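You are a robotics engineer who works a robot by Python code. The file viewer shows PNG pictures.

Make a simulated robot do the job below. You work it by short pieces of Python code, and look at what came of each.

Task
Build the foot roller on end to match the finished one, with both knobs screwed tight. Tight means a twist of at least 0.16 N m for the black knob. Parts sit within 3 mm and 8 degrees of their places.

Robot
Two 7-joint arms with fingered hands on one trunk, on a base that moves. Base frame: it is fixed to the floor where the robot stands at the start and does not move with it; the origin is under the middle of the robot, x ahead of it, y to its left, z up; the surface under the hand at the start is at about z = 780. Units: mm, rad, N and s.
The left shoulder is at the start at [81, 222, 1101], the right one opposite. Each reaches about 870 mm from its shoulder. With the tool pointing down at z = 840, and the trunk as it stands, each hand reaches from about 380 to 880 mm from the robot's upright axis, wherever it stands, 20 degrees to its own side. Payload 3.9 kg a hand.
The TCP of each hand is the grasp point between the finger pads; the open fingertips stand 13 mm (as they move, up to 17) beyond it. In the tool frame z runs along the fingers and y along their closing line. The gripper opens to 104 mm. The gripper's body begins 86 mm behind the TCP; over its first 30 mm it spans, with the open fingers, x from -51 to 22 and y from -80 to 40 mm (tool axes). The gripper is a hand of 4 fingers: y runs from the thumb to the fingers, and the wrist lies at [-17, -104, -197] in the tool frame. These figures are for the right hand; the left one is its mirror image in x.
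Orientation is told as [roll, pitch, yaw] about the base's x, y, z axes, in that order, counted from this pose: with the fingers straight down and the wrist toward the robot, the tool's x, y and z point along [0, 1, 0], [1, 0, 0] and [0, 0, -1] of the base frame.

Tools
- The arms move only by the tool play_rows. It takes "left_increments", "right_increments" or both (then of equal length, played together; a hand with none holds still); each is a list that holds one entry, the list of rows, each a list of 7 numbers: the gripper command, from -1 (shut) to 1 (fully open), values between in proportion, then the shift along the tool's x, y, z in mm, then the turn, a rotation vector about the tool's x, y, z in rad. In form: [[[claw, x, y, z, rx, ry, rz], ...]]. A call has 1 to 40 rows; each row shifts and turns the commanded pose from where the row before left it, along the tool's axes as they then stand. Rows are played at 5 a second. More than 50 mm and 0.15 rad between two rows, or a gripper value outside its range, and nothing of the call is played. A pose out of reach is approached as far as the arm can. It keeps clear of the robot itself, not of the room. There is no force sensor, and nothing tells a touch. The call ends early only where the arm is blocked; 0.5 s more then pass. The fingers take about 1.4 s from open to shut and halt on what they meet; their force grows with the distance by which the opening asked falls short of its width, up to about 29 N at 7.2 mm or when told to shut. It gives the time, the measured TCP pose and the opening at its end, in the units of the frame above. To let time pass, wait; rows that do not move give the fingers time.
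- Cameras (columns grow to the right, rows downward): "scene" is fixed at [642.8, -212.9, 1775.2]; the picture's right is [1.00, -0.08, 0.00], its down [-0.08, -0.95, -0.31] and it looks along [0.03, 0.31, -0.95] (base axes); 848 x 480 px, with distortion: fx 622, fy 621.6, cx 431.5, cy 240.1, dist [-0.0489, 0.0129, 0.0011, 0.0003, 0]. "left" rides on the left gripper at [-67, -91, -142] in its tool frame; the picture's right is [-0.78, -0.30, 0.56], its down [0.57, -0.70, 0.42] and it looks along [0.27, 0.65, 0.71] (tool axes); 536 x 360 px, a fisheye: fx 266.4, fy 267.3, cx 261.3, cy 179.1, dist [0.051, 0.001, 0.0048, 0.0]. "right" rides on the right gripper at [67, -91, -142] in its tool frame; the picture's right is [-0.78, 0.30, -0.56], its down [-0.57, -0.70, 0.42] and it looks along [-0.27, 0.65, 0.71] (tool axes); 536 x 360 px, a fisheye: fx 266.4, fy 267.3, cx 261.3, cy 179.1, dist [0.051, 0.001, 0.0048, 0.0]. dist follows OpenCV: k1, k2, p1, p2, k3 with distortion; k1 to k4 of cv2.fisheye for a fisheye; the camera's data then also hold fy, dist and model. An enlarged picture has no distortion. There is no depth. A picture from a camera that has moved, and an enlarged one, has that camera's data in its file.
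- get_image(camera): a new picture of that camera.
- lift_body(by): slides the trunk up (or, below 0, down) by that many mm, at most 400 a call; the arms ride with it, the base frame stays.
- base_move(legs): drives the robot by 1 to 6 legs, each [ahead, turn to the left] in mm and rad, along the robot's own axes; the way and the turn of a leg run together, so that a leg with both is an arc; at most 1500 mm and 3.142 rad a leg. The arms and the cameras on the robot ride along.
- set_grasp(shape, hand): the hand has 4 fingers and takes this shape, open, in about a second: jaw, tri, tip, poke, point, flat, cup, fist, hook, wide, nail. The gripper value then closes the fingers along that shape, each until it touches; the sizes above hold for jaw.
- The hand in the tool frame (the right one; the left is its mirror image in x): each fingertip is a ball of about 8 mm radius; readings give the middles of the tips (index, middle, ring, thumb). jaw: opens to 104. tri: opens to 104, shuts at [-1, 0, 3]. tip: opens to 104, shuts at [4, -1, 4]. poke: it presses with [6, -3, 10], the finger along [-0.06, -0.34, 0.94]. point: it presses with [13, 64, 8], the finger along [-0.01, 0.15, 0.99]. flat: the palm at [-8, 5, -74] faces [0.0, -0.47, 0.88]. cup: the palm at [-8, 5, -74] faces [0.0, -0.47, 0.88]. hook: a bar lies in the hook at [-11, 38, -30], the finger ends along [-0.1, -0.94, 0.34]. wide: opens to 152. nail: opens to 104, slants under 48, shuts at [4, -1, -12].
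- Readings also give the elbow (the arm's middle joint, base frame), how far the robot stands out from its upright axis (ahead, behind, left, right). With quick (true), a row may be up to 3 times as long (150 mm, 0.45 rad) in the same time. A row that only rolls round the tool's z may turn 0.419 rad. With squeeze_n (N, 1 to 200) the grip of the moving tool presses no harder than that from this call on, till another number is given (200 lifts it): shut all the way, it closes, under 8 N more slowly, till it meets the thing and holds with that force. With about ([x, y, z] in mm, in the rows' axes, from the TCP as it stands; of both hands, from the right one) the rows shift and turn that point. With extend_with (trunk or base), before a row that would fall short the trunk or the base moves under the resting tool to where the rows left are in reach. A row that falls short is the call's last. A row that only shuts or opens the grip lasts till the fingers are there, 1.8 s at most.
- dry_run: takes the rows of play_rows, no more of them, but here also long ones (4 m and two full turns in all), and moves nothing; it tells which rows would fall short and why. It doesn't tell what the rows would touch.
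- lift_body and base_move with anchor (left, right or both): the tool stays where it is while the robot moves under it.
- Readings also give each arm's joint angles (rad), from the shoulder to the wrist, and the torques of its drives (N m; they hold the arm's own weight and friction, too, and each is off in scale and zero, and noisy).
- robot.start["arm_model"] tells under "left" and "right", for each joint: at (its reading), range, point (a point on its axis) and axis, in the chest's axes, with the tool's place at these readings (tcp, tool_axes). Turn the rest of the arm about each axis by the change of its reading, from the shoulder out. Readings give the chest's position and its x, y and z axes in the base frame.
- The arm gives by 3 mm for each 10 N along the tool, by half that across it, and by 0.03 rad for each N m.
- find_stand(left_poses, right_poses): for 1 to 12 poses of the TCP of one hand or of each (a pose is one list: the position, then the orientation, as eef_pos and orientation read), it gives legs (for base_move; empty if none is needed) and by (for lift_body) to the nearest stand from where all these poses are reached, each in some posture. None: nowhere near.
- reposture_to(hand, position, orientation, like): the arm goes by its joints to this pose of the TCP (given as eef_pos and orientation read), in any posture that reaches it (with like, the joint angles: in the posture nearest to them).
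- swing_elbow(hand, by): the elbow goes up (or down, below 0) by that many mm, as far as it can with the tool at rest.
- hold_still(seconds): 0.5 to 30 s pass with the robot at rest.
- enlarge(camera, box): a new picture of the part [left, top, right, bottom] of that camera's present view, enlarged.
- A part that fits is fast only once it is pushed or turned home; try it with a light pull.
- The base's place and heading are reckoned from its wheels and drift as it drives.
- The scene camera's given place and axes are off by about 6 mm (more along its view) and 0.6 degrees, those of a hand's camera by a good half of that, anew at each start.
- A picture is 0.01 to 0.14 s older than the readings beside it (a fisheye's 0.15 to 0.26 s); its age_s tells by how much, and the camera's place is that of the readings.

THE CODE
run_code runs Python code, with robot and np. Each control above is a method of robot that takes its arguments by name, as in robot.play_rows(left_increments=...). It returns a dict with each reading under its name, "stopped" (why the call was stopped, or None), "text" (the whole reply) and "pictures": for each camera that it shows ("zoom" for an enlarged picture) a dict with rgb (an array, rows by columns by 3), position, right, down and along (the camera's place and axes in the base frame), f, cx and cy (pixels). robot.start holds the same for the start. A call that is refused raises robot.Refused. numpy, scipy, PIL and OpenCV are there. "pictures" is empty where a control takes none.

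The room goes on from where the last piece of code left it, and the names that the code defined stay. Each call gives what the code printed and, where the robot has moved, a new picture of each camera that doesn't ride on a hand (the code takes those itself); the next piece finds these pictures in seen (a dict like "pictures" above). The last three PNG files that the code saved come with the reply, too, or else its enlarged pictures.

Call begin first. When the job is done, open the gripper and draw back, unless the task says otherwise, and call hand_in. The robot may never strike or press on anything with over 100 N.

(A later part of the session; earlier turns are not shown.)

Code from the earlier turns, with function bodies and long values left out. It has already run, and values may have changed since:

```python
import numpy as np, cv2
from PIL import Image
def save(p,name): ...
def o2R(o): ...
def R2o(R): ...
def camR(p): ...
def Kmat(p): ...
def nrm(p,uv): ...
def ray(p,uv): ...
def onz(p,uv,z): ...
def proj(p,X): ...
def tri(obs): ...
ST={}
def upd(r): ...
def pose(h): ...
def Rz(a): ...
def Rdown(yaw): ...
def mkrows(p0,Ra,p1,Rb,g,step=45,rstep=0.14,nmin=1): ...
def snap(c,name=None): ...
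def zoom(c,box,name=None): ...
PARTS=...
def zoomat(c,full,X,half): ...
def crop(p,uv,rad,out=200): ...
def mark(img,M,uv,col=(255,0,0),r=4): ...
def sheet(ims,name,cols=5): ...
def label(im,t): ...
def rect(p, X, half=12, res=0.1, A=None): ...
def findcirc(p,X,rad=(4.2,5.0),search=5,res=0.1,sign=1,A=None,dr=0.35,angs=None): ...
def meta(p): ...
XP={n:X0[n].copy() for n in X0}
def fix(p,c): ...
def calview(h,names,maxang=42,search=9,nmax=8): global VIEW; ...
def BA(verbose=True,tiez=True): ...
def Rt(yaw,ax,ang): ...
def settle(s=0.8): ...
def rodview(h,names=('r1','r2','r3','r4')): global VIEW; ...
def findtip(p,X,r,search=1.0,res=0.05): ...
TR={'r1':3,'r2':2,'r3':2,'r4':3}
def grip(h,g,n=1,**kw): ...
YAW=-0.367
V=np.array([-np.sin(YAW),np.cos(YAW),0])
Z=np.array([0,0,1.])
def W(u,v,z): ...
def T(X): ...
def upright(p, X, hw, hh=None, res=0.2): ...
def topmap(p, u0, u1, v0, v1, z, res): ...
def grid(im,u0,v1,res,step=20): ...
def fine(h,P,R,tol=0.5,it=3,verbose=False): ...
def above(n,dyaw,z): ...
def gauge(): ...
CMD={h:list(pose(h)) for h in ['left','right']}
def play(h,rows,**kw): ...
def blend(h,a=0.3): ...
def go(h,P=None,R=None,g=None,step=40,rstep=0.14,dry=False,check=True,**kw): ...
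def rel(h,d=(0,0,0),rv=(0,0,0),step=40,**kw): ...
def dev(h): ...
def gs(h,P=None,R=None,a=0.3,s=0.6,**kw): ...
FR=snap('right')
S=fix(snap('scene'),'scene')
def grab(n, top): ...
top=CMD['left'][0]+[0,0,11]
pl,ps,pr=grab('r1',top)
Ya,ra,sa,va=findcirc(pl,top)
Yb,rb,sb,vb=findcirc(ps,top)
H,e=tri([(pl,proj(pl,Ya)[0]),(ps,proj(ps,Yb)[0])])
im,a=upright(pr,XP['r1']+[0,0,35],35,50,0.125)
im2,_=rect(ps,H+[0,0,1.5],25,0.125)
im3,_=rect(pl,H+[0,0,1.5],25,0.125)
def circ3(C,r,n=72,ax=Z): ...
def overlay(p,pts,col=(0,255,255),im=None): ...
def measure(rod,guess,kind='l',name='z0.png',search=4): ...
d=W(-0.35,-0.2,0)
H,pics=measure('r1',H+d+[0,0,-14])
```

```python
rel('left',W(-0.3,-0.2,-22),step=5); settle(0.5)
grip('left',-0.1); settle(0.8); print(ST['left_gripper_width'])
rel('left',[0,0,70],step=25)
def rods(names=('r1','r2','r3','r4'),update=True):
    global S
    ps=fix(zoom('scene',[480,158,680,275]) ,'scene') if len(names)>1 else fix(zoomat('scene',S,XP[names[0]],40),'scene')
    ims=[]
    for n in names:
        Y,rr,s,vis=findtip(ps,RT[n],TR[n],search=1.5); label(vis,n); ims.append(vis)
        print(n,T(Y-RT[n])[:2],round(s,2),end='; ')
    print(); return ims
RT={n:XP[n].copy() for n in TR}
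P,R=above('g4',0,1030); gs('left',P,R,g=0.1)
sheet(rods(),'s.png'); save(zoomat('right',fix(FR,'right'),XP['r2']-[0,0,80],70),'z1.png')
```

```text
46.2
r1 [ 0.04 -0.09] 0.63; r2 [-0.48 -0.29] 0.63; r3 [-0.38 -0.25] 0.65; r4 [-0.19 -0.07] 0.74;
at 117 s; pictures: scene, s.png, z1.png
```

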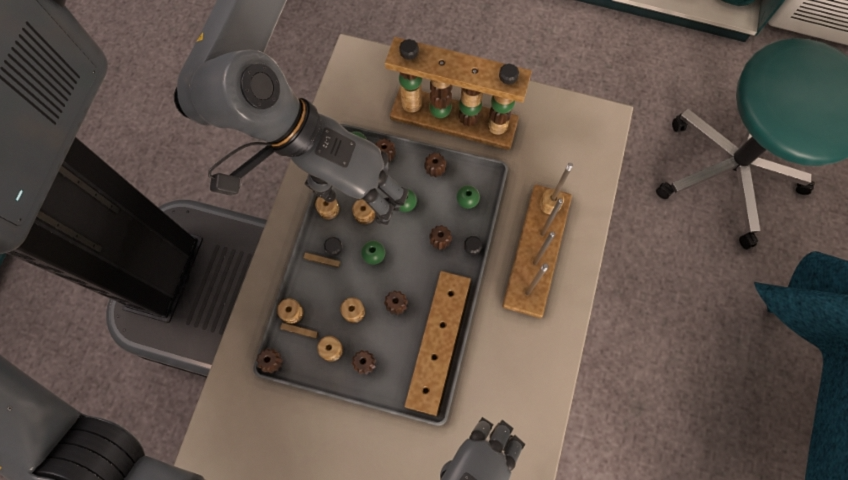

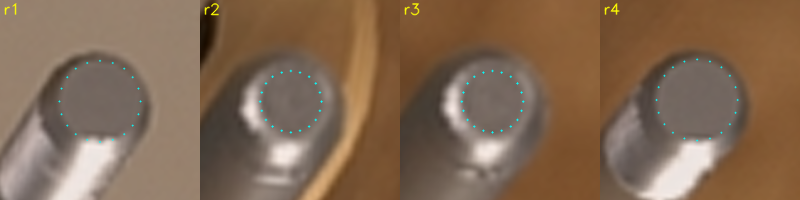

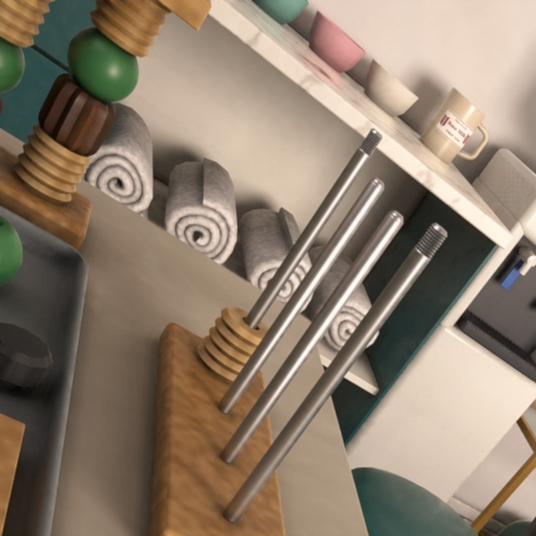

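```python
XP['r2']=RT['r2']=RT['r2']+W(-0.48,-0.29,0); XP['r3']=RT['r3']=RT['r3']+W(-0.38,-0.25,0)
LEFT=[n for n in PARTS if n[0]!='h' and n!='l3']
XP['k1']=W(451,281,806); XP['k2']=W(669.5,347.5,806)
SPH=[(0,-34,3,9),(0,-37,-7,10),(0,-40,-17,11),(-10,34,4,9),(-11,42,-2,9),(-11,50,-9,10),(11,34,4,9),(11,42,-2,9),(11,50,-9,10)]
BOX=[(631,686,72,293,801),(412,473,249,261,795),(416,477,131,143,795)]
def rimd(q):
    du=q[0]-(398-(q[1]-60)*0.028); dU=(701-(q[1]-80)*0.026)-q[0]; dv=q[1]-(54+(q[0]-410)*0.028); dV=(497+(q[0]-390)*0.028)-q[1]
    return min(abs(du),abs(dU),abs(dv),abs(dV))
def clear(n,dy,left,z=807,rim=True):
    R=Rdown(YAW+dy); P=XP[n].copy(); P[2]=z; m=(99,None)
    for x,y,zz,r in SPH:
        q=T(P+R@[x,y,zz])
        for o in list(left)+['k1','k2']:
            if o==n: continue
            c=T(XP[o]); ro,top=(15,806) if o[0]=='k' else (18.6,820)
            d=np.hypot(max(np.hypot(*(q-c)[:2])-ro,0),max(q[2]-top,0))-r; m=min(m,(d,o))
        for b in BOX:
            d=np.linalg.norm([max(b[0]-q[0],q[0]-b[1],0),max(b[2]-q[1],q[1]-b[3],0),max(q[2]-b[4],0)])-r; m=min(m,(d,'box'))
        if rim: m=min(m,(np.hypot(max(rimd(q)-3,0),max(q[2]-794,0))-r,'rim'))
    return m
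ORDER=[('g4','r2'),('d4','r3'),('l4','r4'),('l2','r1'),('d3','r2'),('g2','r3'),('d5','r4'),('g3','r1'),('d2','r2'),('l6','r3'),('d1','r1'),('g1','r4'),('l1','r2'),('d6','r3'),('l5','r4')]
left=list(LEFT)
dys=np.arange(-1.6,0.81,0.2); print('   ',dys)
for n,r in ORDER:
    print(n,r,' '.join('%3d%s'%(round(c[0]),c[1][0]) for c in [clear(n,d,left) for d in dys])); left.remove(n)
```

```text
[-1.6 -1.4 -1.2 -1.  -0.8 -0.6 -0.4 -0.2 -0.   0.2  0.4  0.6  0.8]
g4 r2  15l   9l   5l   4l   6l  11l  15d  11k   8k   7k   9k  12b  14b
d4 r3  23l  26d  20b  13b   9b   6b   5b   4b   5b   3l   0l   1l   5l
l4 r4 -10l  -8l  -1l   6d   4d   7d  14d  23d  32l  30l  27l  19l  12l
l2 r1   7k  12k  20k  29l  21l  13l   5l  -1l  -5l  -7g  -9g  -6g  -9g
d3 r2   6b   6b   7b   5b   6k  -2k  -6k  -6k  -6k  -6k  -6k  -4k   4k
g2 r3  17d  22d  30d  28d  28d  31d  36d  31g  26g  26g  19d  10d   4d
d5 r4  12r  12r  12r  13r   8l   1l  -5l  -8l  -8l  -6l   0l   7l  15l
g3 r1  13k  11k  14k  11k  11r   9r   8r   7r   8r   7r   7r   8r  10r
d2 r2   1r   1r   1r   1r   3r   7r  11r  17r  15r   9r   4r   1r   0r
l6 r3  16r  16r  10b   5b   1b   0b   0b   0b   3b   8b  14b  19b  24b
d1 r1   1r   1r   1r   1r   1r   1g  -6g -10g -10g -10g  -6g   0r   0r
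g1 r4   1r   1r   1r   1r   1r   3r   3r   2r   2r   2r   1r   0r   0r
l1 r2   4k   1k   2k   1k   1k   1r   1r   1r   1r   1r   1r   1r   1r
d6 r3   1r   1r   0r   0r   1r   0r   0r   1r   6r   6r   5r   2r   1r
l5 r4   0b  -1b  -1b  -1b  -1b  -1b  -1b  -1b   2r   2r   1r   1r   1r
at 117 s; pictures: none, as the robot has not moved
```

```python
ZIN=[10.5]
def approach(n,dy,z=807,g=0.0):
    P,R=above(n,dy,905); t=T(P)
    p=CMD['left'][0]
    if p[2]>950 and T(p)[0]>650: go('left',W(620,np.clip(t[1],200,380),1020),Rdown(YAW+dy/2),g=g)
    go('left',W(max(t[0],520),min(t[1],400),930),R,g=g)
    gs('left',P,R,a=0.4,g=g)
    P,R=above(n,dy,850); gs('left',P,R,step=25,a=0.4)
    ff=fix(snap('left'),'left'); p=fix(zoomat('left',ff,XP[n],45),'left')
    Y,r,s,v=findcirc(p,XP[n],search=4,rad=(4.3,4.7)); print(n,'seen off',T(Y-XP[n])[:2],round(s,2),'dev',dev('left')[0])
    if s>0.6 and np.linalg.norm(Y-XP[n])>3: raise RuntimeError('roller not where expected')
    P,R=above(n,dy,z+14); go('left',P,R,step=15); P,R=above(n,dy,z); gs('left',P,R,step=7,a=0.2)
    ZIN[0]=XP[n][2]-CMD['left'][0][2]
def take(n,sq=9):
    grip('left',-1,squeeze_n=sq); settle(0.5); w=ST['left_gripper_width']
    rel('left',[0,0,16],step=8); rel('left',[0,0,80],step=30)
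    t=T(CMD['left'][0]); print('width',w,ST['left_gripper_width'],ST['left_fingertips'])
    if not 22<ST['left_gripper_width']<38: raise RuntimeError('bad grip')
    if t[0]<520 or t[1]>400: go('left',W(max(t[0],520),min(t[1],400),930))
    LEFT.remove(n)
def measure(rod,guess,kind='l',name='z0.png',search=4,show=True):
    mid=guess-[0,0,22]
    pl=fix(zoom('left',[225,170,330,275]),'left'); ps=fix(zoomat('scene',S,mid,40),'scene')
    Ya,ra,sa,va=findcirc(pl,guess,search=search,rad=(4.3,4.7)); Yb,rb,sb,vb=findcirc(ps,guess,search=search,rad=(4.3,4.7))
    H,e=tri([(pl,proj(pl,Ya)[0]),(ps,proj(ps,Yb)[0])]); zt=H[2]-CMD['left'][0][2]
    if sa>0.55 and abs(zt-ZIN[0])<4: ZIN.append(zt)
    H=onz(ps,proj(ps,Yb)[0],CMD['left'][0][2]+np.mean(ZIN))
    print('H-rod',T(H-XP[rod]),'gap %.1f'%(H[2]+1.5-35-XP[rod][2]),'e %.2f sc %.2f %.2f zt %.1f'%(e[0],sa,sb,zt),'tool',CMD['left'][1].T@(H-CMD['left'][0]))
    if show:
        pr=fix(zoomat('right',fix(FR,'right'),mid-[0,0,8],38),'right')
        if kind=='l': pts=np.vstack([circ3(H+[0,0,1.5],15.5),circ3(H+[0,0,1.5-31.5],17.5,120),circ3(H,4.5,24)])
        elif kind=='d': pts=np.vstack([circ3(H+[0,0,1.5-28],17.5,120),circ3(H,4.5,24)])
        ims=[]
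        for p in (pl,ps):
            if kind=='g':
                C=H+[0,0,1.5-17.5]; pts=np.vstack([circ3(C,18.6,120,ax=C-p['position']),circ3(H,4.5,24)])
            im=overlay(p,pts); uv=proj(p,H-[0,0,15])[0]; s=p['f']/((H-p['position'])@p['along'])
            q=dict(p); q['rgb']=im; ims.append(crop(q,uv,32*s,400)[0])
        c=np.r_[XP[rod][:2],H[2]-28]
        im,a=upright(pr,c,25,50,0.125); cv2.line(im,(200,0),(200,800),(255,0,0),1)
        x=(H-c)@a/0.125+200
        for s in (-1,1): cv2.line(im,(int(round(x+s*140)),100),(int(round(x+s*140)),500),(0,255,255),1)
        Image.fromarray(np.hstack([im[:800],np.vstack(ims)])).save(name)
    if sb<0.55: raise RuntimeError('bore not found')
    return H
def align(rod,kind):
    del ZIN[1:]
    R=Rdown(YAW); t=T(XP[rod])
    go('left',W(640,np.clip(t[1],250,400),1020),R)
    P=XP[rod].copy(); P[2]=1012; gs('left',P-R@[1.0,-1.0,0],R,a=0.4,s=0.8)
    H=measure(rod,np.r_[XP[rod][:2],CMD['left'][0][2]+ZIN[0]],kind,show=False,search=6)
    d=XP[rod]-H; d[2]=-(H[2]+1.5-35-XP[rod][2]-5)
    rel('left',d,step=12); settle(0.8)
    return measure(rod,H+d,kind)
approach('g4',-0.4,z=806.5); take('g4'); H=align('r2','g')
```

```text
g4 seen off [-0.97  0.16] 0.95 dev [-0.28  0.86 -0.12]
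width 30.1 29.8 [[-9.1, 20.7, 3.9], [11.0, 21.1, 3.9], [29.4, -4.8, -64.1], [-0.3, -25.9, 2.4]]
H-rod [ 0.5   0.66 75.06] gap 41.6 e 0.51 sc 1.02 0.88 zt 12.0 tool [  1.89  -1.51 -11.45]
H-rod [-0.24  0.84 38.58] gap 5.1 e 0.03 sc 1.02 0.89 zt 11.7 tool [  2.73  -1.74 -11.53]
at 134 s; pictures: scene, z0.png
```

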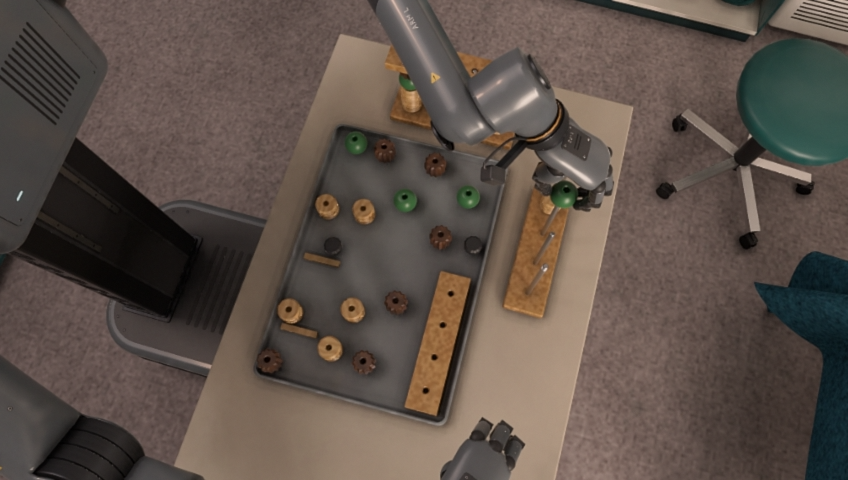

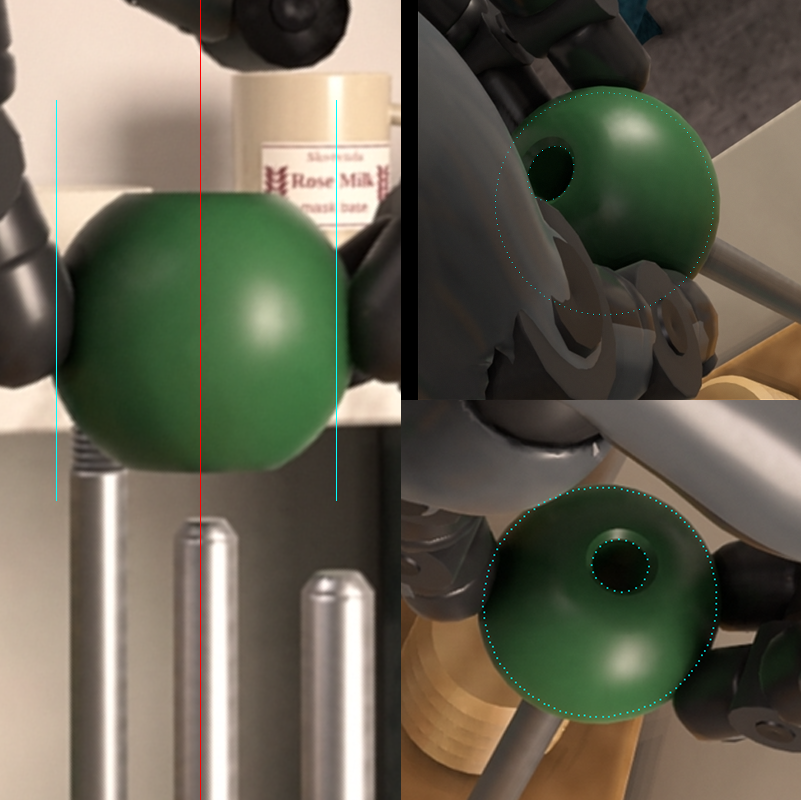

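```python
for n in TR:
    o=S['position']; XP[n]=RT[n]=o+(RT[n]-o)*(RT[n][2]-1.2-o[2])/(RT[n][2]-o[2]); print(n,T(XP[n]))
def insert(rod,H,kind,name='z1.png'):
    d=XP[rod]-H; d[2]=0
    if np.linalg.norm(d)>2.0: raise RuntimeError('too far off')
    gap=H[2]+1.5-35-XP[rod][2]
    rel('left',d+[0,0,-(gap-3)]); rel('left',[0,0,-12],step=3); settle(0.6)
    H2=measure(rod,H+d+[0,0,-gap-9],kind,name=name)
    if np.linalg.norm((H2-XP[rod])[:2])>2.0 or abs(ZIN[-1]-ZIN[0])>3.5: raise RuntimeError('did not thread cleanly')
    d=XP[rod]-H2; d[2]=0
    rel('left',0.6*d+[0,0,-22],step=5); settle(0.5)
    grip('left',-0.1); settle(0.8)
    go('left',np.r_[CMD['left'][0][:2],1020],step=25)
    go('left',W(620,380,1020),g=0); settle(0.5); blend('left')
insert('r2',H,'g'); ims=rods()
```

```text
r1 [773.84 453.85 960.52]
r2 [773.92 402.22 946.72]
r3 [773.91 350.23 946.75]
r4 [773.81 298.25 960.51]
H-rod [ 0.53 -0.97 23.94] gap -9.6 e 0.07 sc 1.01 0.68 zt 9.3 tool [  1.76  -1.21 -10.97]
r1 [-0.08 -0.08] 0.71; r2 [-0.01 -0.11] 0.64; r3 [-0.08 -0.08] 0.64; r4 [-0.2  -0.18] 0.81;
at 144 s; pictures: scene, z1.png
```

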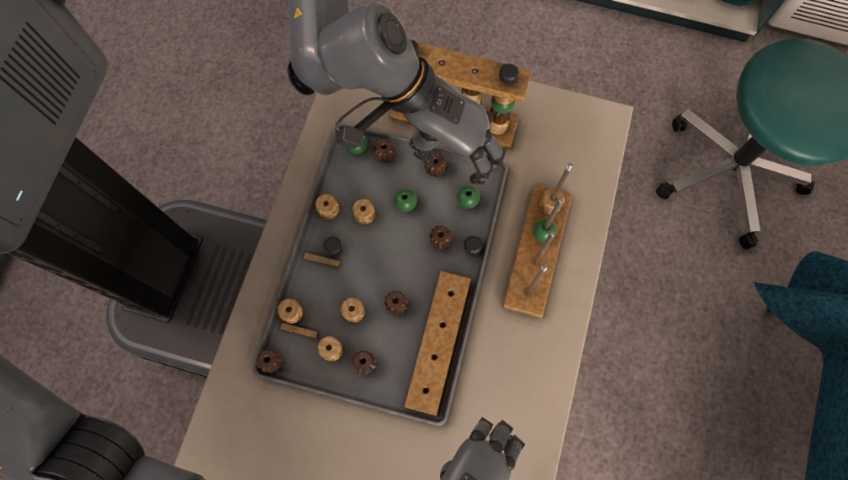

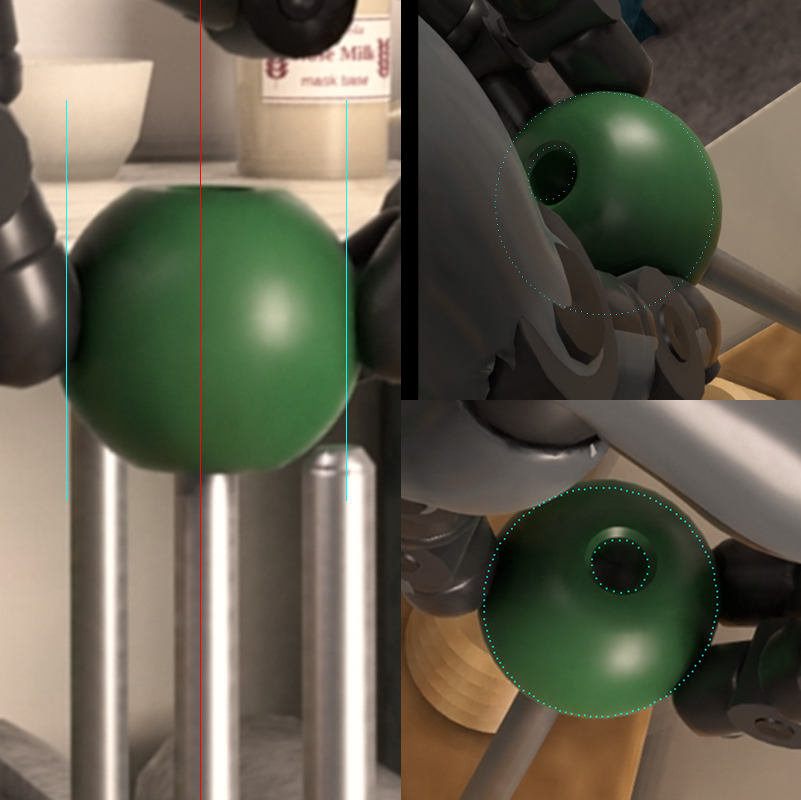

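```python
approach('d4',-1.2,z=807); take('d4'); H=align('r3','d')
```

```text
d4 seen off [0.98 0.8 ] 1.06 dev [-0.74  0.38 -0.18]
width 30.4 30.4 [[-9.1, 22.0, 4.4], [11.0, 21.8, 4.7], [30.1, -5.8, -64.1], [0.4, -23.2, 2.8]]
H-rod [ 0.17  0.67 75.91] gap 42.4 e 0.70 sc 1.06 0.85 zt 10.4 tool [  1.82  -0.72 -10.58]
H-rod [ 0.17  0.34 38.16] gap 4.7 e 0.48 sc 1.06 0.87 zt 9.6 tool [  2.16  -0.55 -10.24]
at 162 s; pictures: scene, z0.png
```

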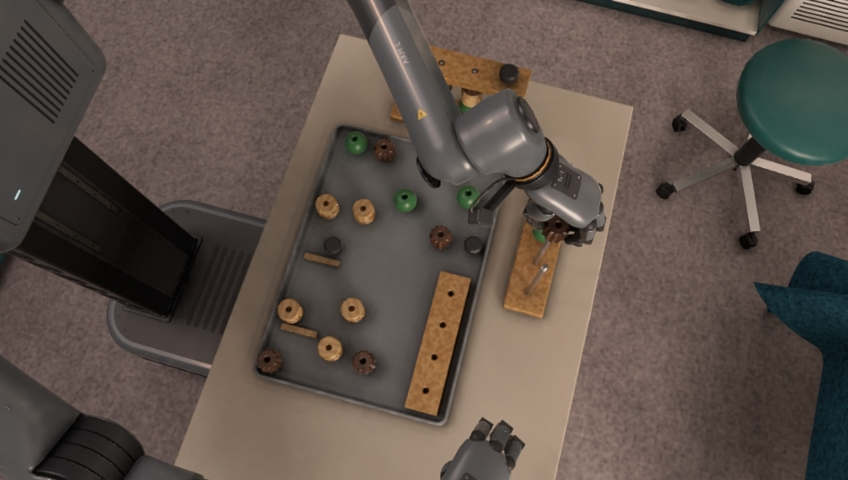

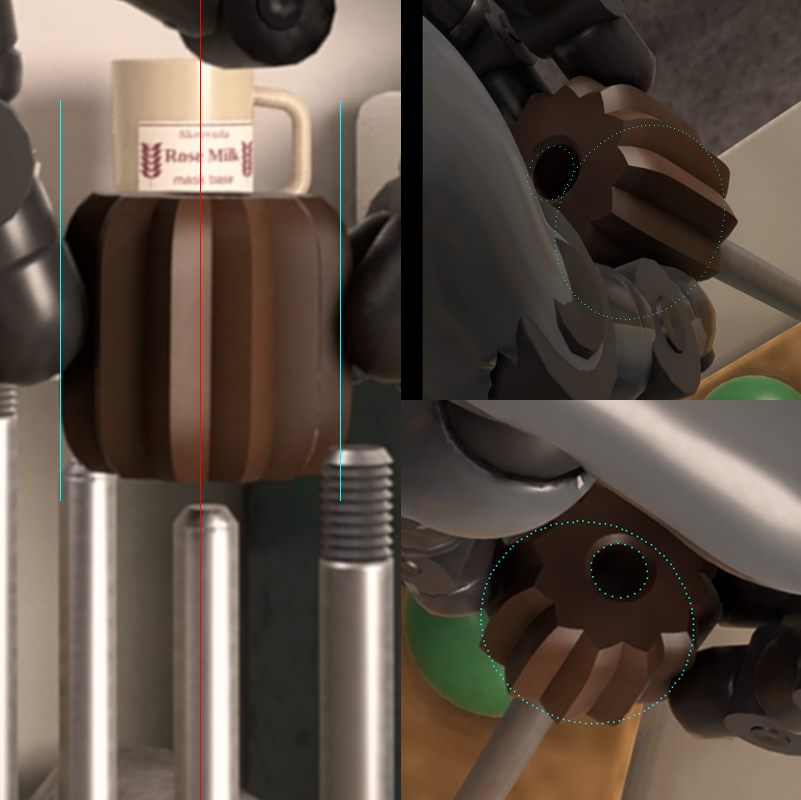

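```python
insert('r3',H,'d'); ims=rods()
approach('l4',0,z=807); take('l4'); H=align('r4','l')
```

```text
H-rod [ 0.77 -1.46 24.96] gap -8.5 e 0.22 sc 1.04 0.64 zt 12.1 tool [  0.69   0.22 -10.7 ]
r1 [-0.08 -0.08] 0.66; r2 [-0.01 -0.11] 0.61; r3 [-0.09 -0.04] 0.64; r4 [-0.15 -0.17] 0.79; 
l4 seen off [-0.23  0.61] 0.76 dev [ 0.35 -0.09  0.48]
width 26.5 26.4 [[-8.2, 18.9, 3.8], [11.1, 18.7, 4.1], [30.5, -5.9, -65.0], [-0.3, -25.2, 2.5]]
H-rod [-1.15  0.75 61.46] gap 28.0 e 0.19 sc 0.81 0.75 zt 10.4 tool [  1.64  -2.31 -10.57]
H-rod [-0.48  1.24 38.97] gap 5.5 e 0.61 sc 0.82 0.76 zt 12.0 tool [  2.88  -2.79 -11.04]
at 190 s; pictures: scene, z1.png, z0.png
```

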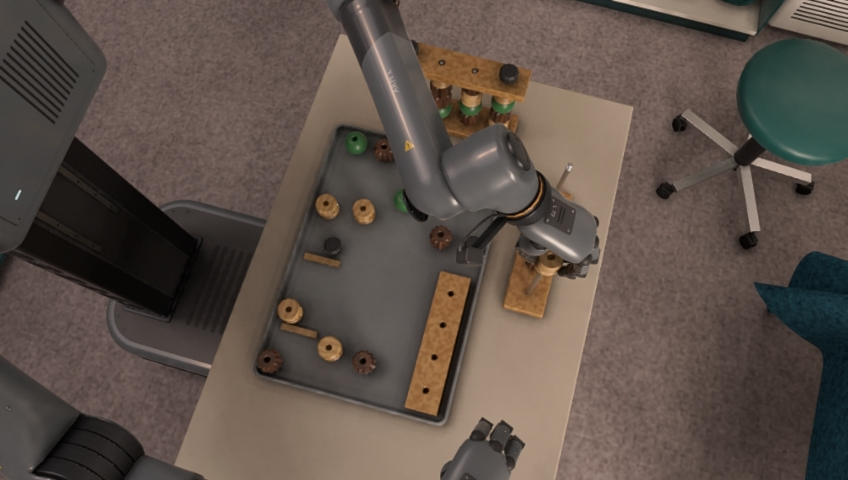

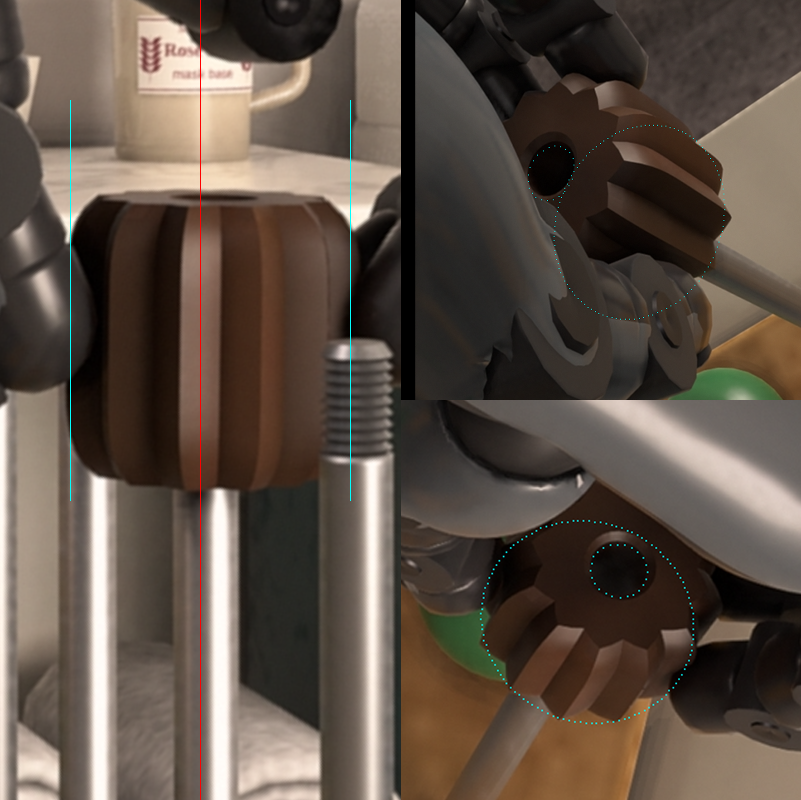

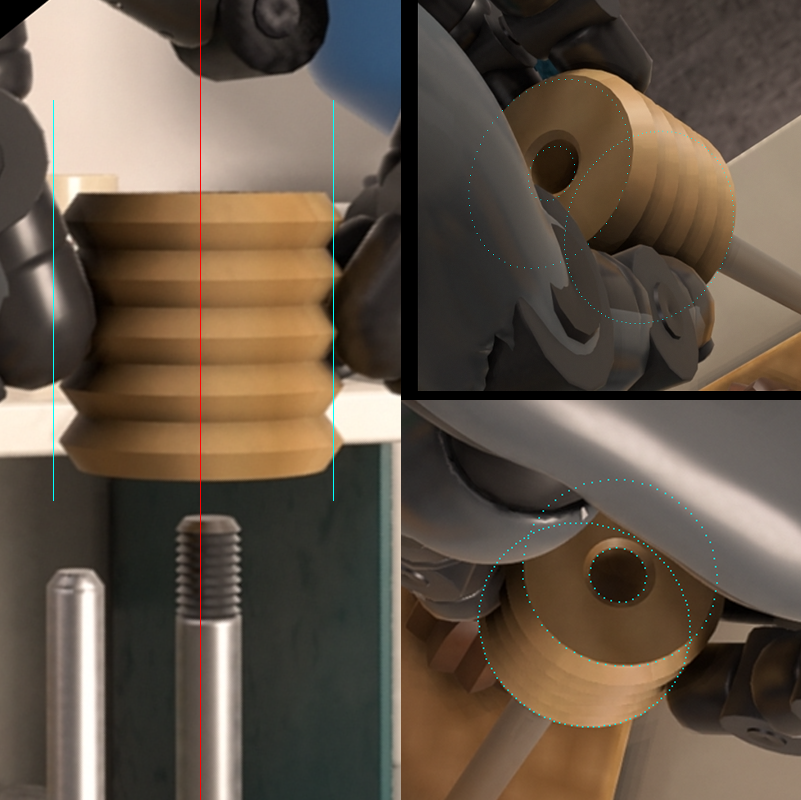

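```python
def insert(rod,H,kind,name='z1.png',deep=22):
    d=XP[rod]-H; d[2]=0
    if np.linalg.norm(d)>2.0: raise RuntimeError('too far off')
    d*=0.7
    gap=H[2]+1.5-35-XP[rod][2]
    rel('left',d+[0,0,-(gap-3)]); rel('left',[0,0,-12],step=3); settle(0.6)
    H2=measure(rod,H+d+[0,0,-gap-9],kind,name=name)
    if np.linalg.norm((H2-XP[rod])[:2])>2.2 or abs(ZIN[-1]-ZIN[0])>3.5: raise RuntimeError('did not thread cleanly')
    d=XP[rod]-H2; d[2]=0
    rel('left',0.5*d+[0,0,-deep],step=5); settle(0.5)
    grip('left',-0.1); settle(0.8)
    go('left',np.r_[CMD['left'][0][:2],1020],step=25)
    go('left',W(620,380,1020),g=0); settle(0.5); blend('left')
insert('r4',H,'l'); ims=rods()
approach('l2',-0.9,z=807); take('l2'); H=align('r1','l')
```

```text
H-rod [ 0.73 -0.53 24.33] gap -9.2 e 0.49 sc 0.81 0.81 zt 10.3 tool [  1.97  -1.92 -10.86]
r1 [-0.08 -0.08] 0.69; r2 [ 0.04 -0.09] 0.57; r3 [0.22 0.14] 0.57; r4 [-0.24 -0.2 ] 0.82; 
l2 seen off [0.01 0.11] 0.84 dev [ 0.43 -0.34 -0.24]
width 27.6 27.6 [[-9.0, 21.2, 4.1], [10.3, 21.2, 4.3], [29.9, -5.2, -63.8], [-0.1, -24.0, 3.1]]
H-rod [ 0.42 -0.59 61.91] gap 28.4 e 0.36 sc 0.87 0.89 zt 10.5 tool [  0.86  -0.82 -10.58]
H-rod [ 0.22  0.02 37.63] gap 4.1 e 0.42 sc 0.87 0.90 zt 8.0 tool [ 0.88 -0.6  -9.72]
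at 218 s; pictures: scene, z1.png, z0.png
```

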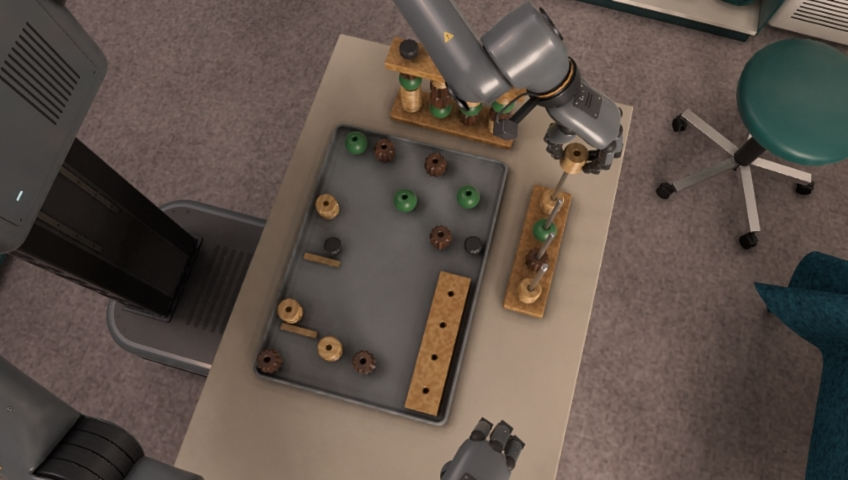

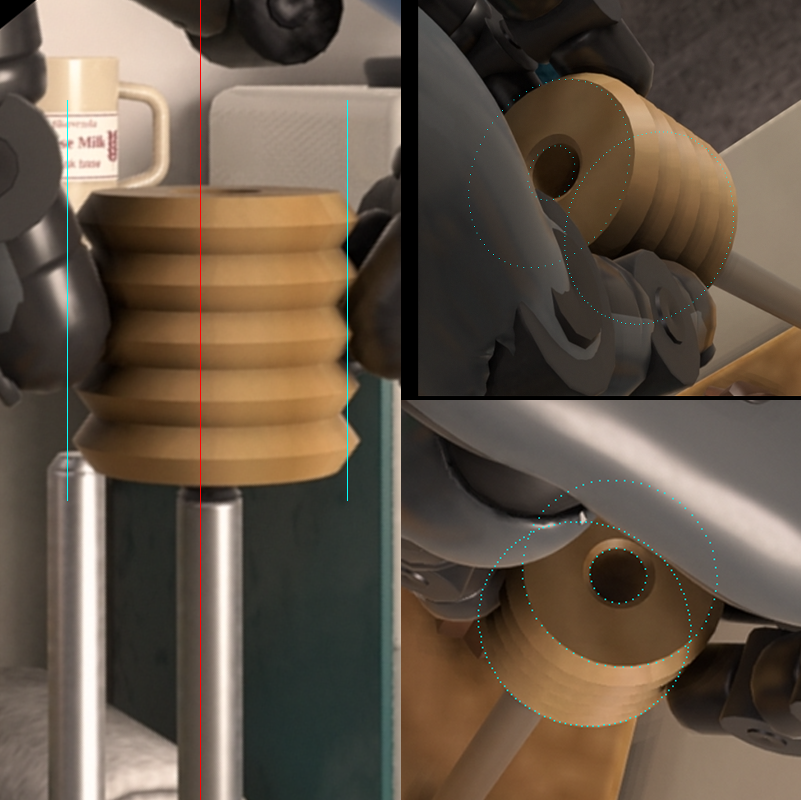

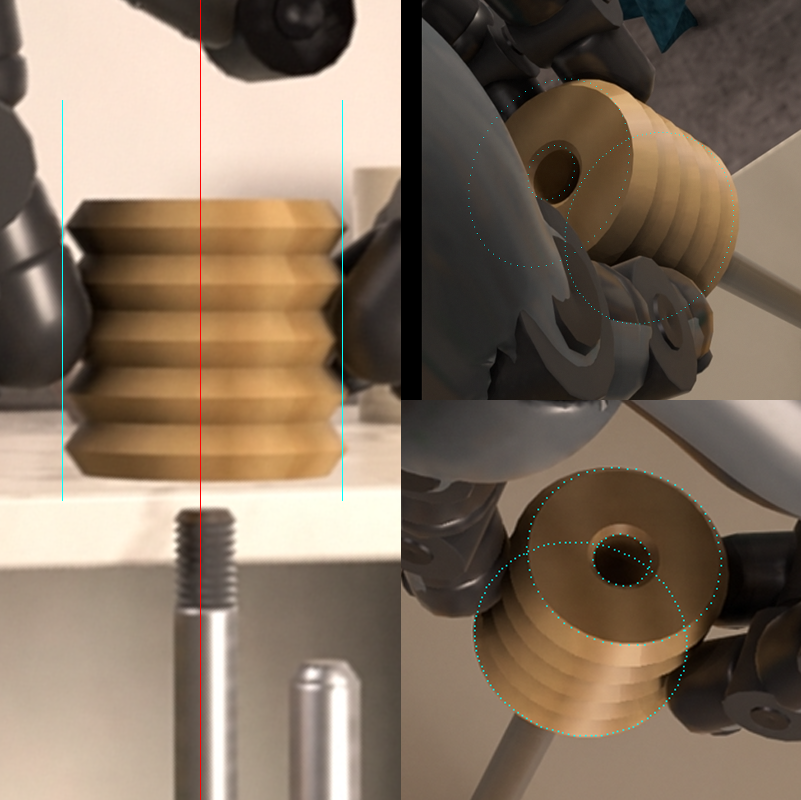

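```python
insert('r1',H,'l'); ims=rods()
approach('d3',-1.1,z=807); print('elbow',T(ST['left_elbow'])); take('d3'); H=align('r2','d')
```

```text
H-rod [ 0.03  0.82 24.8 ] gap -8.7 e 0.10 sc 0.87 0.91 zt 10.9 tool [  1.69  -0.63 -10.02]
r1 [-0.08 -0.08] 0.71; r2 [ 0.04 -0.09] 0.57; r3 [0.17 0.12] 0.58; r4 [-0.24 -0.2 ] 0.83; 
d3 seen off [-0.2   0.24] 1.13 dev [-0.96 -0.52  0.18]
elbow [ 332.81  638.64 1162.9 ]
width 27.3 28.3 [[-10.1, 21.4, 4.1], [11.1, 21.6, 3.9], [30.1, -4.2, -63.7], [0.0, -25.4, 2.5]]
H-rod [ 0.54  0.73 75.77] gap 42.3 e 0.28 sc 1.08 0.90 zt 10.1 tool [  1.31  -1.07 -10.37]
H-rod [ 0.87  1.08 37.59] gap 4.1 e 0.18 sc 1.08 0.92 zt 7.6 tool [ 2.39 -0.21 -9.46]
at 247 s; pictures: scene, z1.png, z0.png
```

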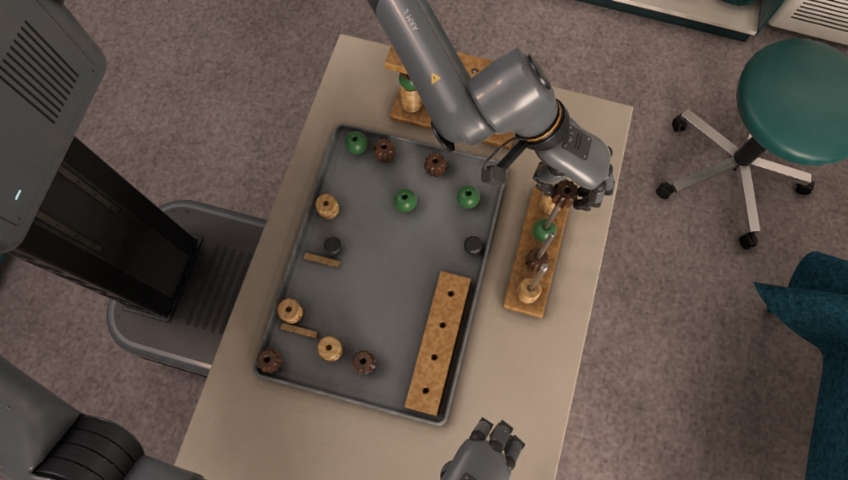

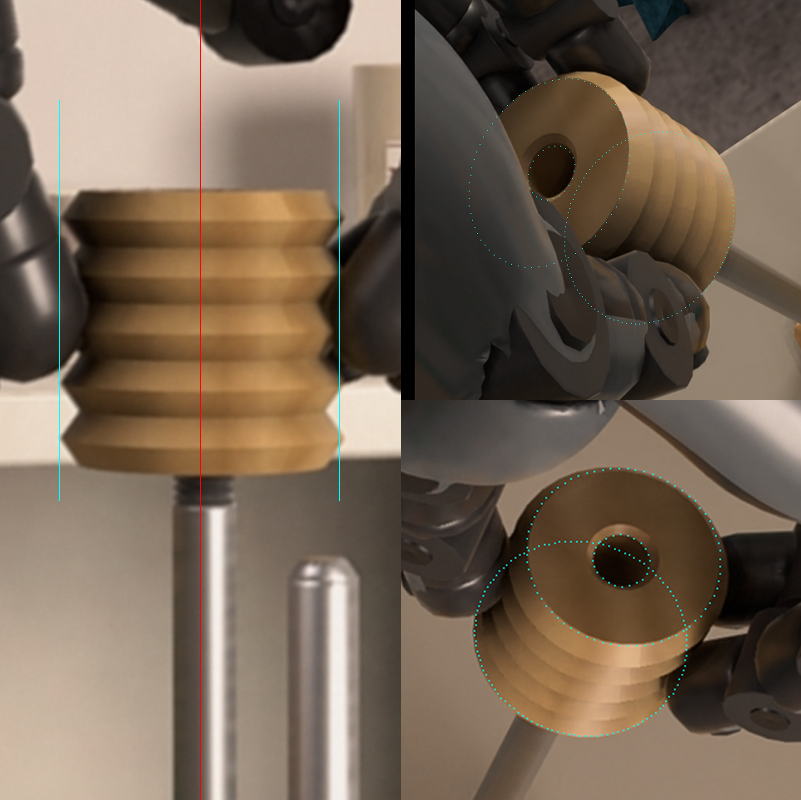

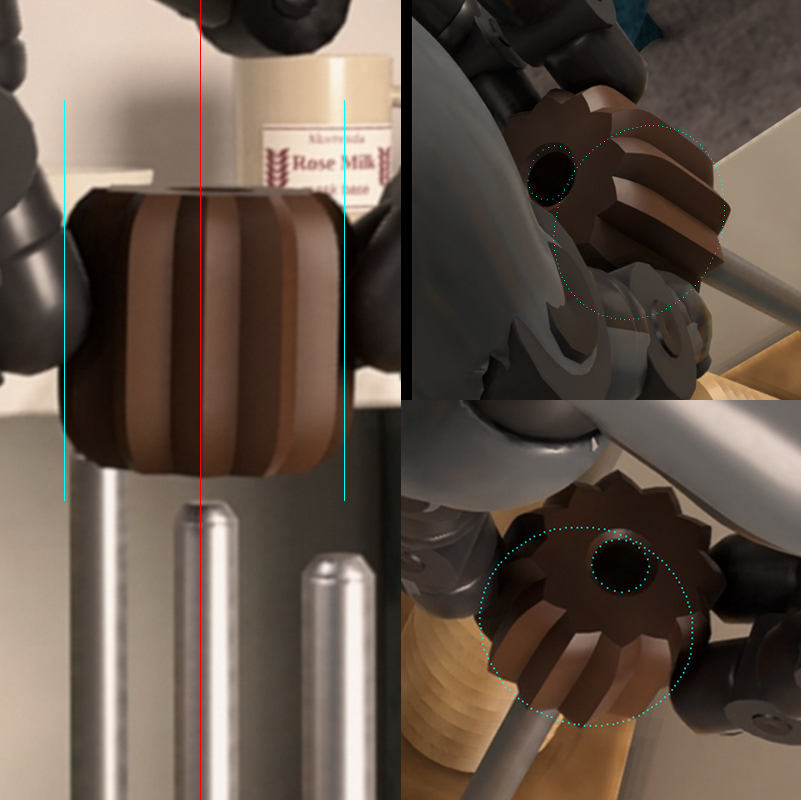

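```python
insert('r2',H,'d'); ims=rods()
approach('g2',-0.1,z=806.5); print('elbow',T(ST['left_elbow'])); take('g2'); H=align('r3','g')
```

```text
H-rod [-0.49 -0.11 24.32] gap -9.2 e 0.31 sc 1.03 0.82 zt 8.7 tool [ 1.96 -0.96 -9.28]
r1 [-0.12 -0.1 ] 0.68; r2 [-0.12 -0.1 ] 0.58; r3 [-0.14 -0.05] 0.61; r4 [-0.26 -0.15] 0.8; 
g2 seen off [0.06 1.36] 0.96 dev [-0.18  0.22 -0.42]
elbow [ 260.99  685.28 1137.1 ]
width 28.8 28.8 [[-8.9, 19.9, 5.4], [10.2, 22.3, 3.7], [30.2, -5.0, -64.9], [1.2, -25.2, 2.9]]
H-rod [-0.66 -0.43 76.66] gap 43.2 e 0.31 sc 1.03 0.71 zt 11.9 tool [  1.16  -1.55 -11.45]
H-rod [ 1.25 -0.12 38.21] gap 4.7 e 0.07 sc 1.02 0.68 zt 10.6 tool [  1.04  -0.31 -11.16]
at 274 s; pictures: scene, z1.png, z0.png
```

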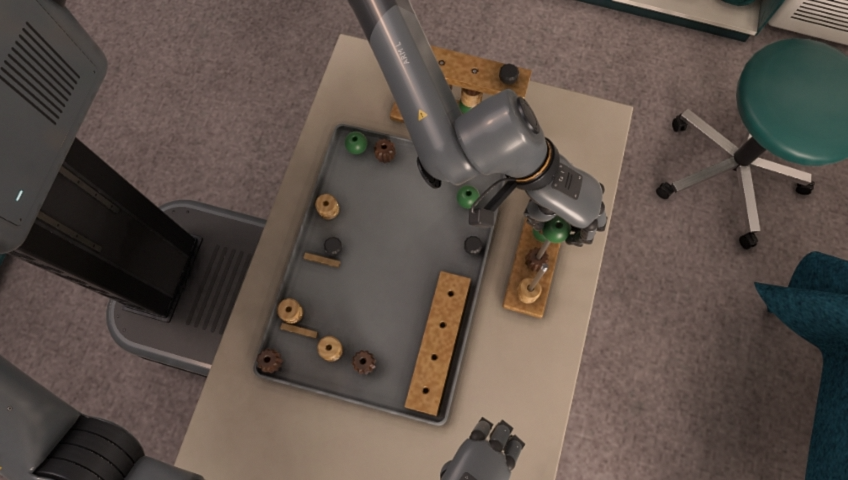

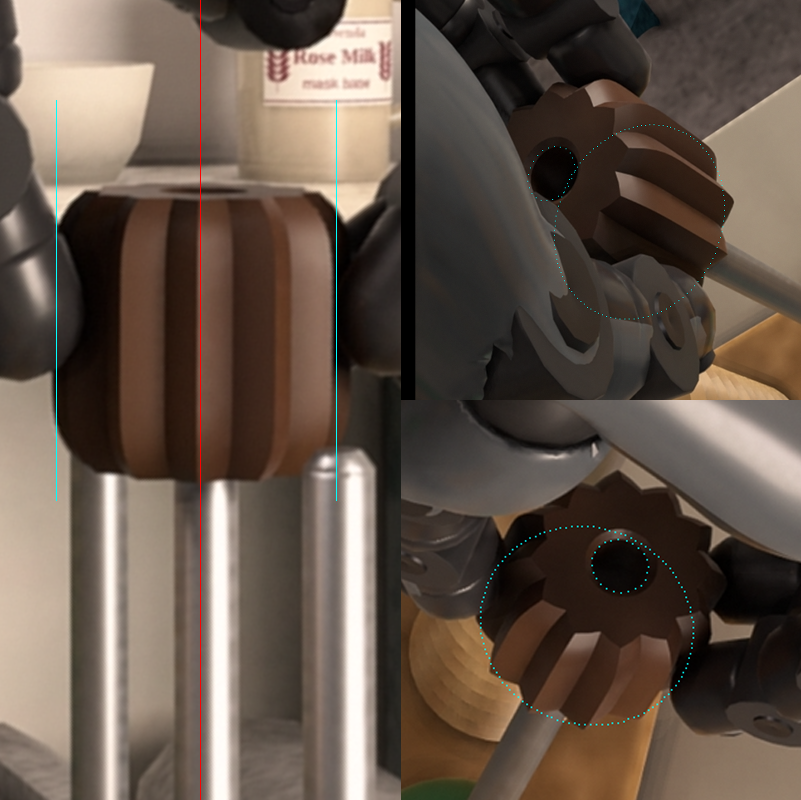

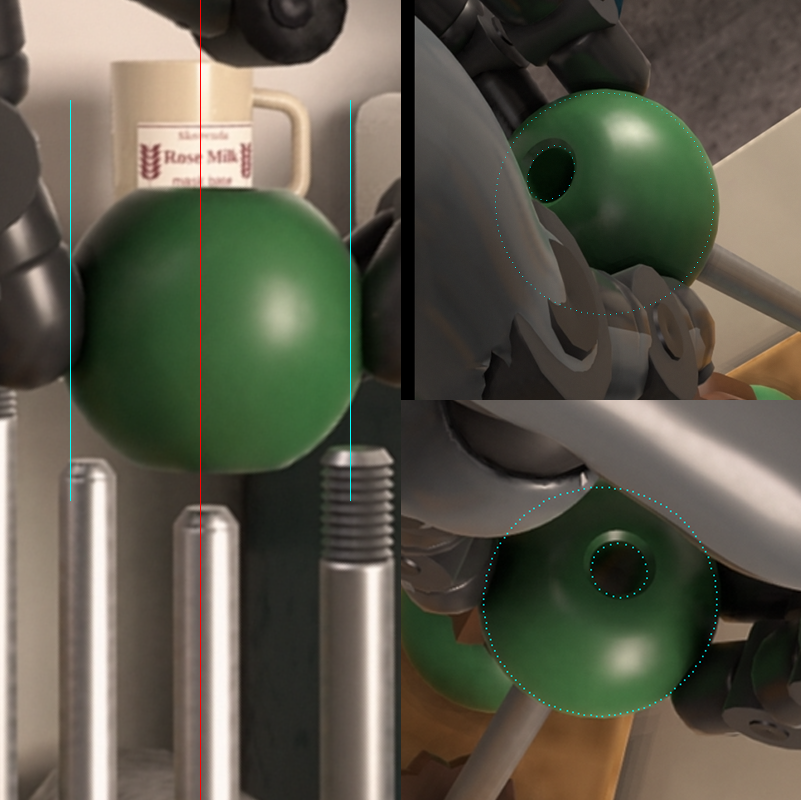

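```python
insert('r3',H,'g'); ims=rods()
approach('d5',-1.1,z=807); print('elbow',T(ST['left_elbow'])); take('d5'); H=align('r4','d')
```

```text
H-rod [-0.25  0.19 24.72] gap -8.8 e 0.32 sc 1.00 0.66 zt 12.0 tool [  1.26  -0.93 -11.38]
r1 [-0.19 -0.07] 0.74; r2 [0.29 0.22] 0.6; r3 [0.12 0.1 ] 0.55; r4 [-0.26 -0.15] 0.79; 
d5 seen off [0.22 2.76] 1.05 dev [-1.33 -0.23  0.6 ]
elbow [ 379.6   518.32 1119.6 ]
width 29.0 29.0 [[-8.7, 21.2, 3.9], [10.9, 20.7, 3.9], [29.7, -5.0, -64.1], [-0.1, -24.4, 2.8]]
H-rod [-0.62 -0.03 61.29] gap 27.8 e 0.16 sc 1.04 0.68 zt 9.2 tool [ 1.28 -1.51 -9.87]
H-rod [ 0.77 -0.69 38.19] gap 4.7 e 0.31 sc 1.05 0.72 zt 8.9 tool [ 0.6  -0.74 -9.56]
at 302 s; pictures: scene, z1.png, z0.png
```

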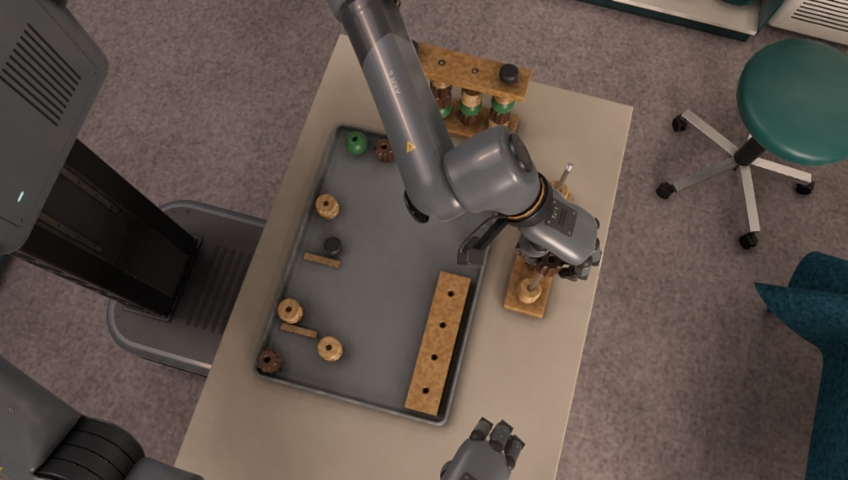

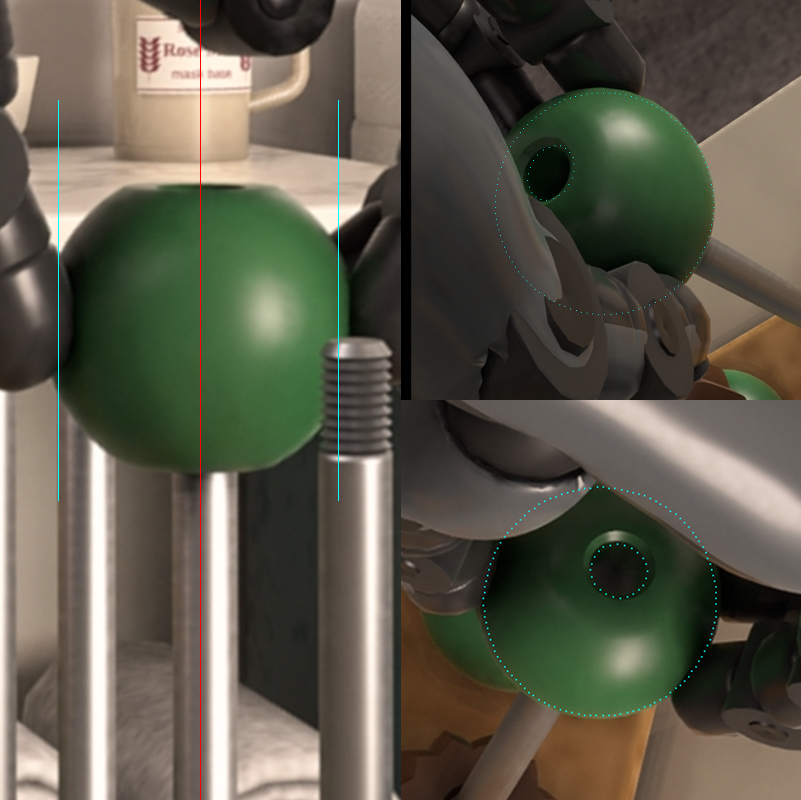

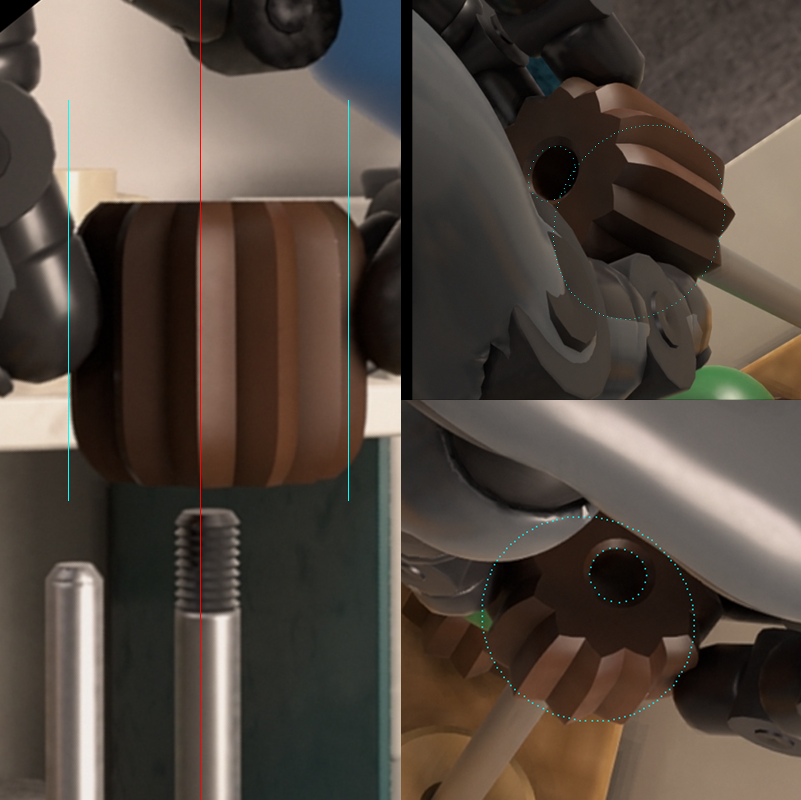

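```python
insert('r4',H+W(0.5,0,0),'d'); ims=rods()
approach('g3',0.0,z=806.5); print('elbow',T(ST['left_elbow'])); take('g3'); H=align('r1','g')
```

```text
H-rod [ 0.1   0.2  24.58] gap -8.9 e 0.46 sc 1.03 0.74 zt 9.9 tool [ 1.   -0.53 -9.64]
r1 [-0.17 -0.12] 0.66; r2 [-0.06 -0.13] 0.62; r3 [-0.14 -0.05] 0.62; r4 [-0.26 -0.15] 0.79; 
g3 seen off [-1.15  0.2 ] 0.96 dev [ 0.8  -0.26 -0.06]
elbow [ 292.09  660.38 1129.3 ]
width 28.6 30.2 [[-9.8, 20.8, 3.6], [11.3, 21.9, 4.5], [30.1, -3.9, -65.4], [0.2, -26.3, 2.8]]
H-rod [-0.59  2.38 61.99] gap 28.5 e 0.39 sc 0.90 0.93 zt 10.6 tool [  3.55  -1.58 -10.78]
H-rod [ 0.88 -0.37 39.53] gap 6.0 e 0.68 sc 0.90 0.95 zt 13.9 tool [  3.18  -0.7  -11.81]
at 327 s; pictures: scene, z1.png, z0.png
```

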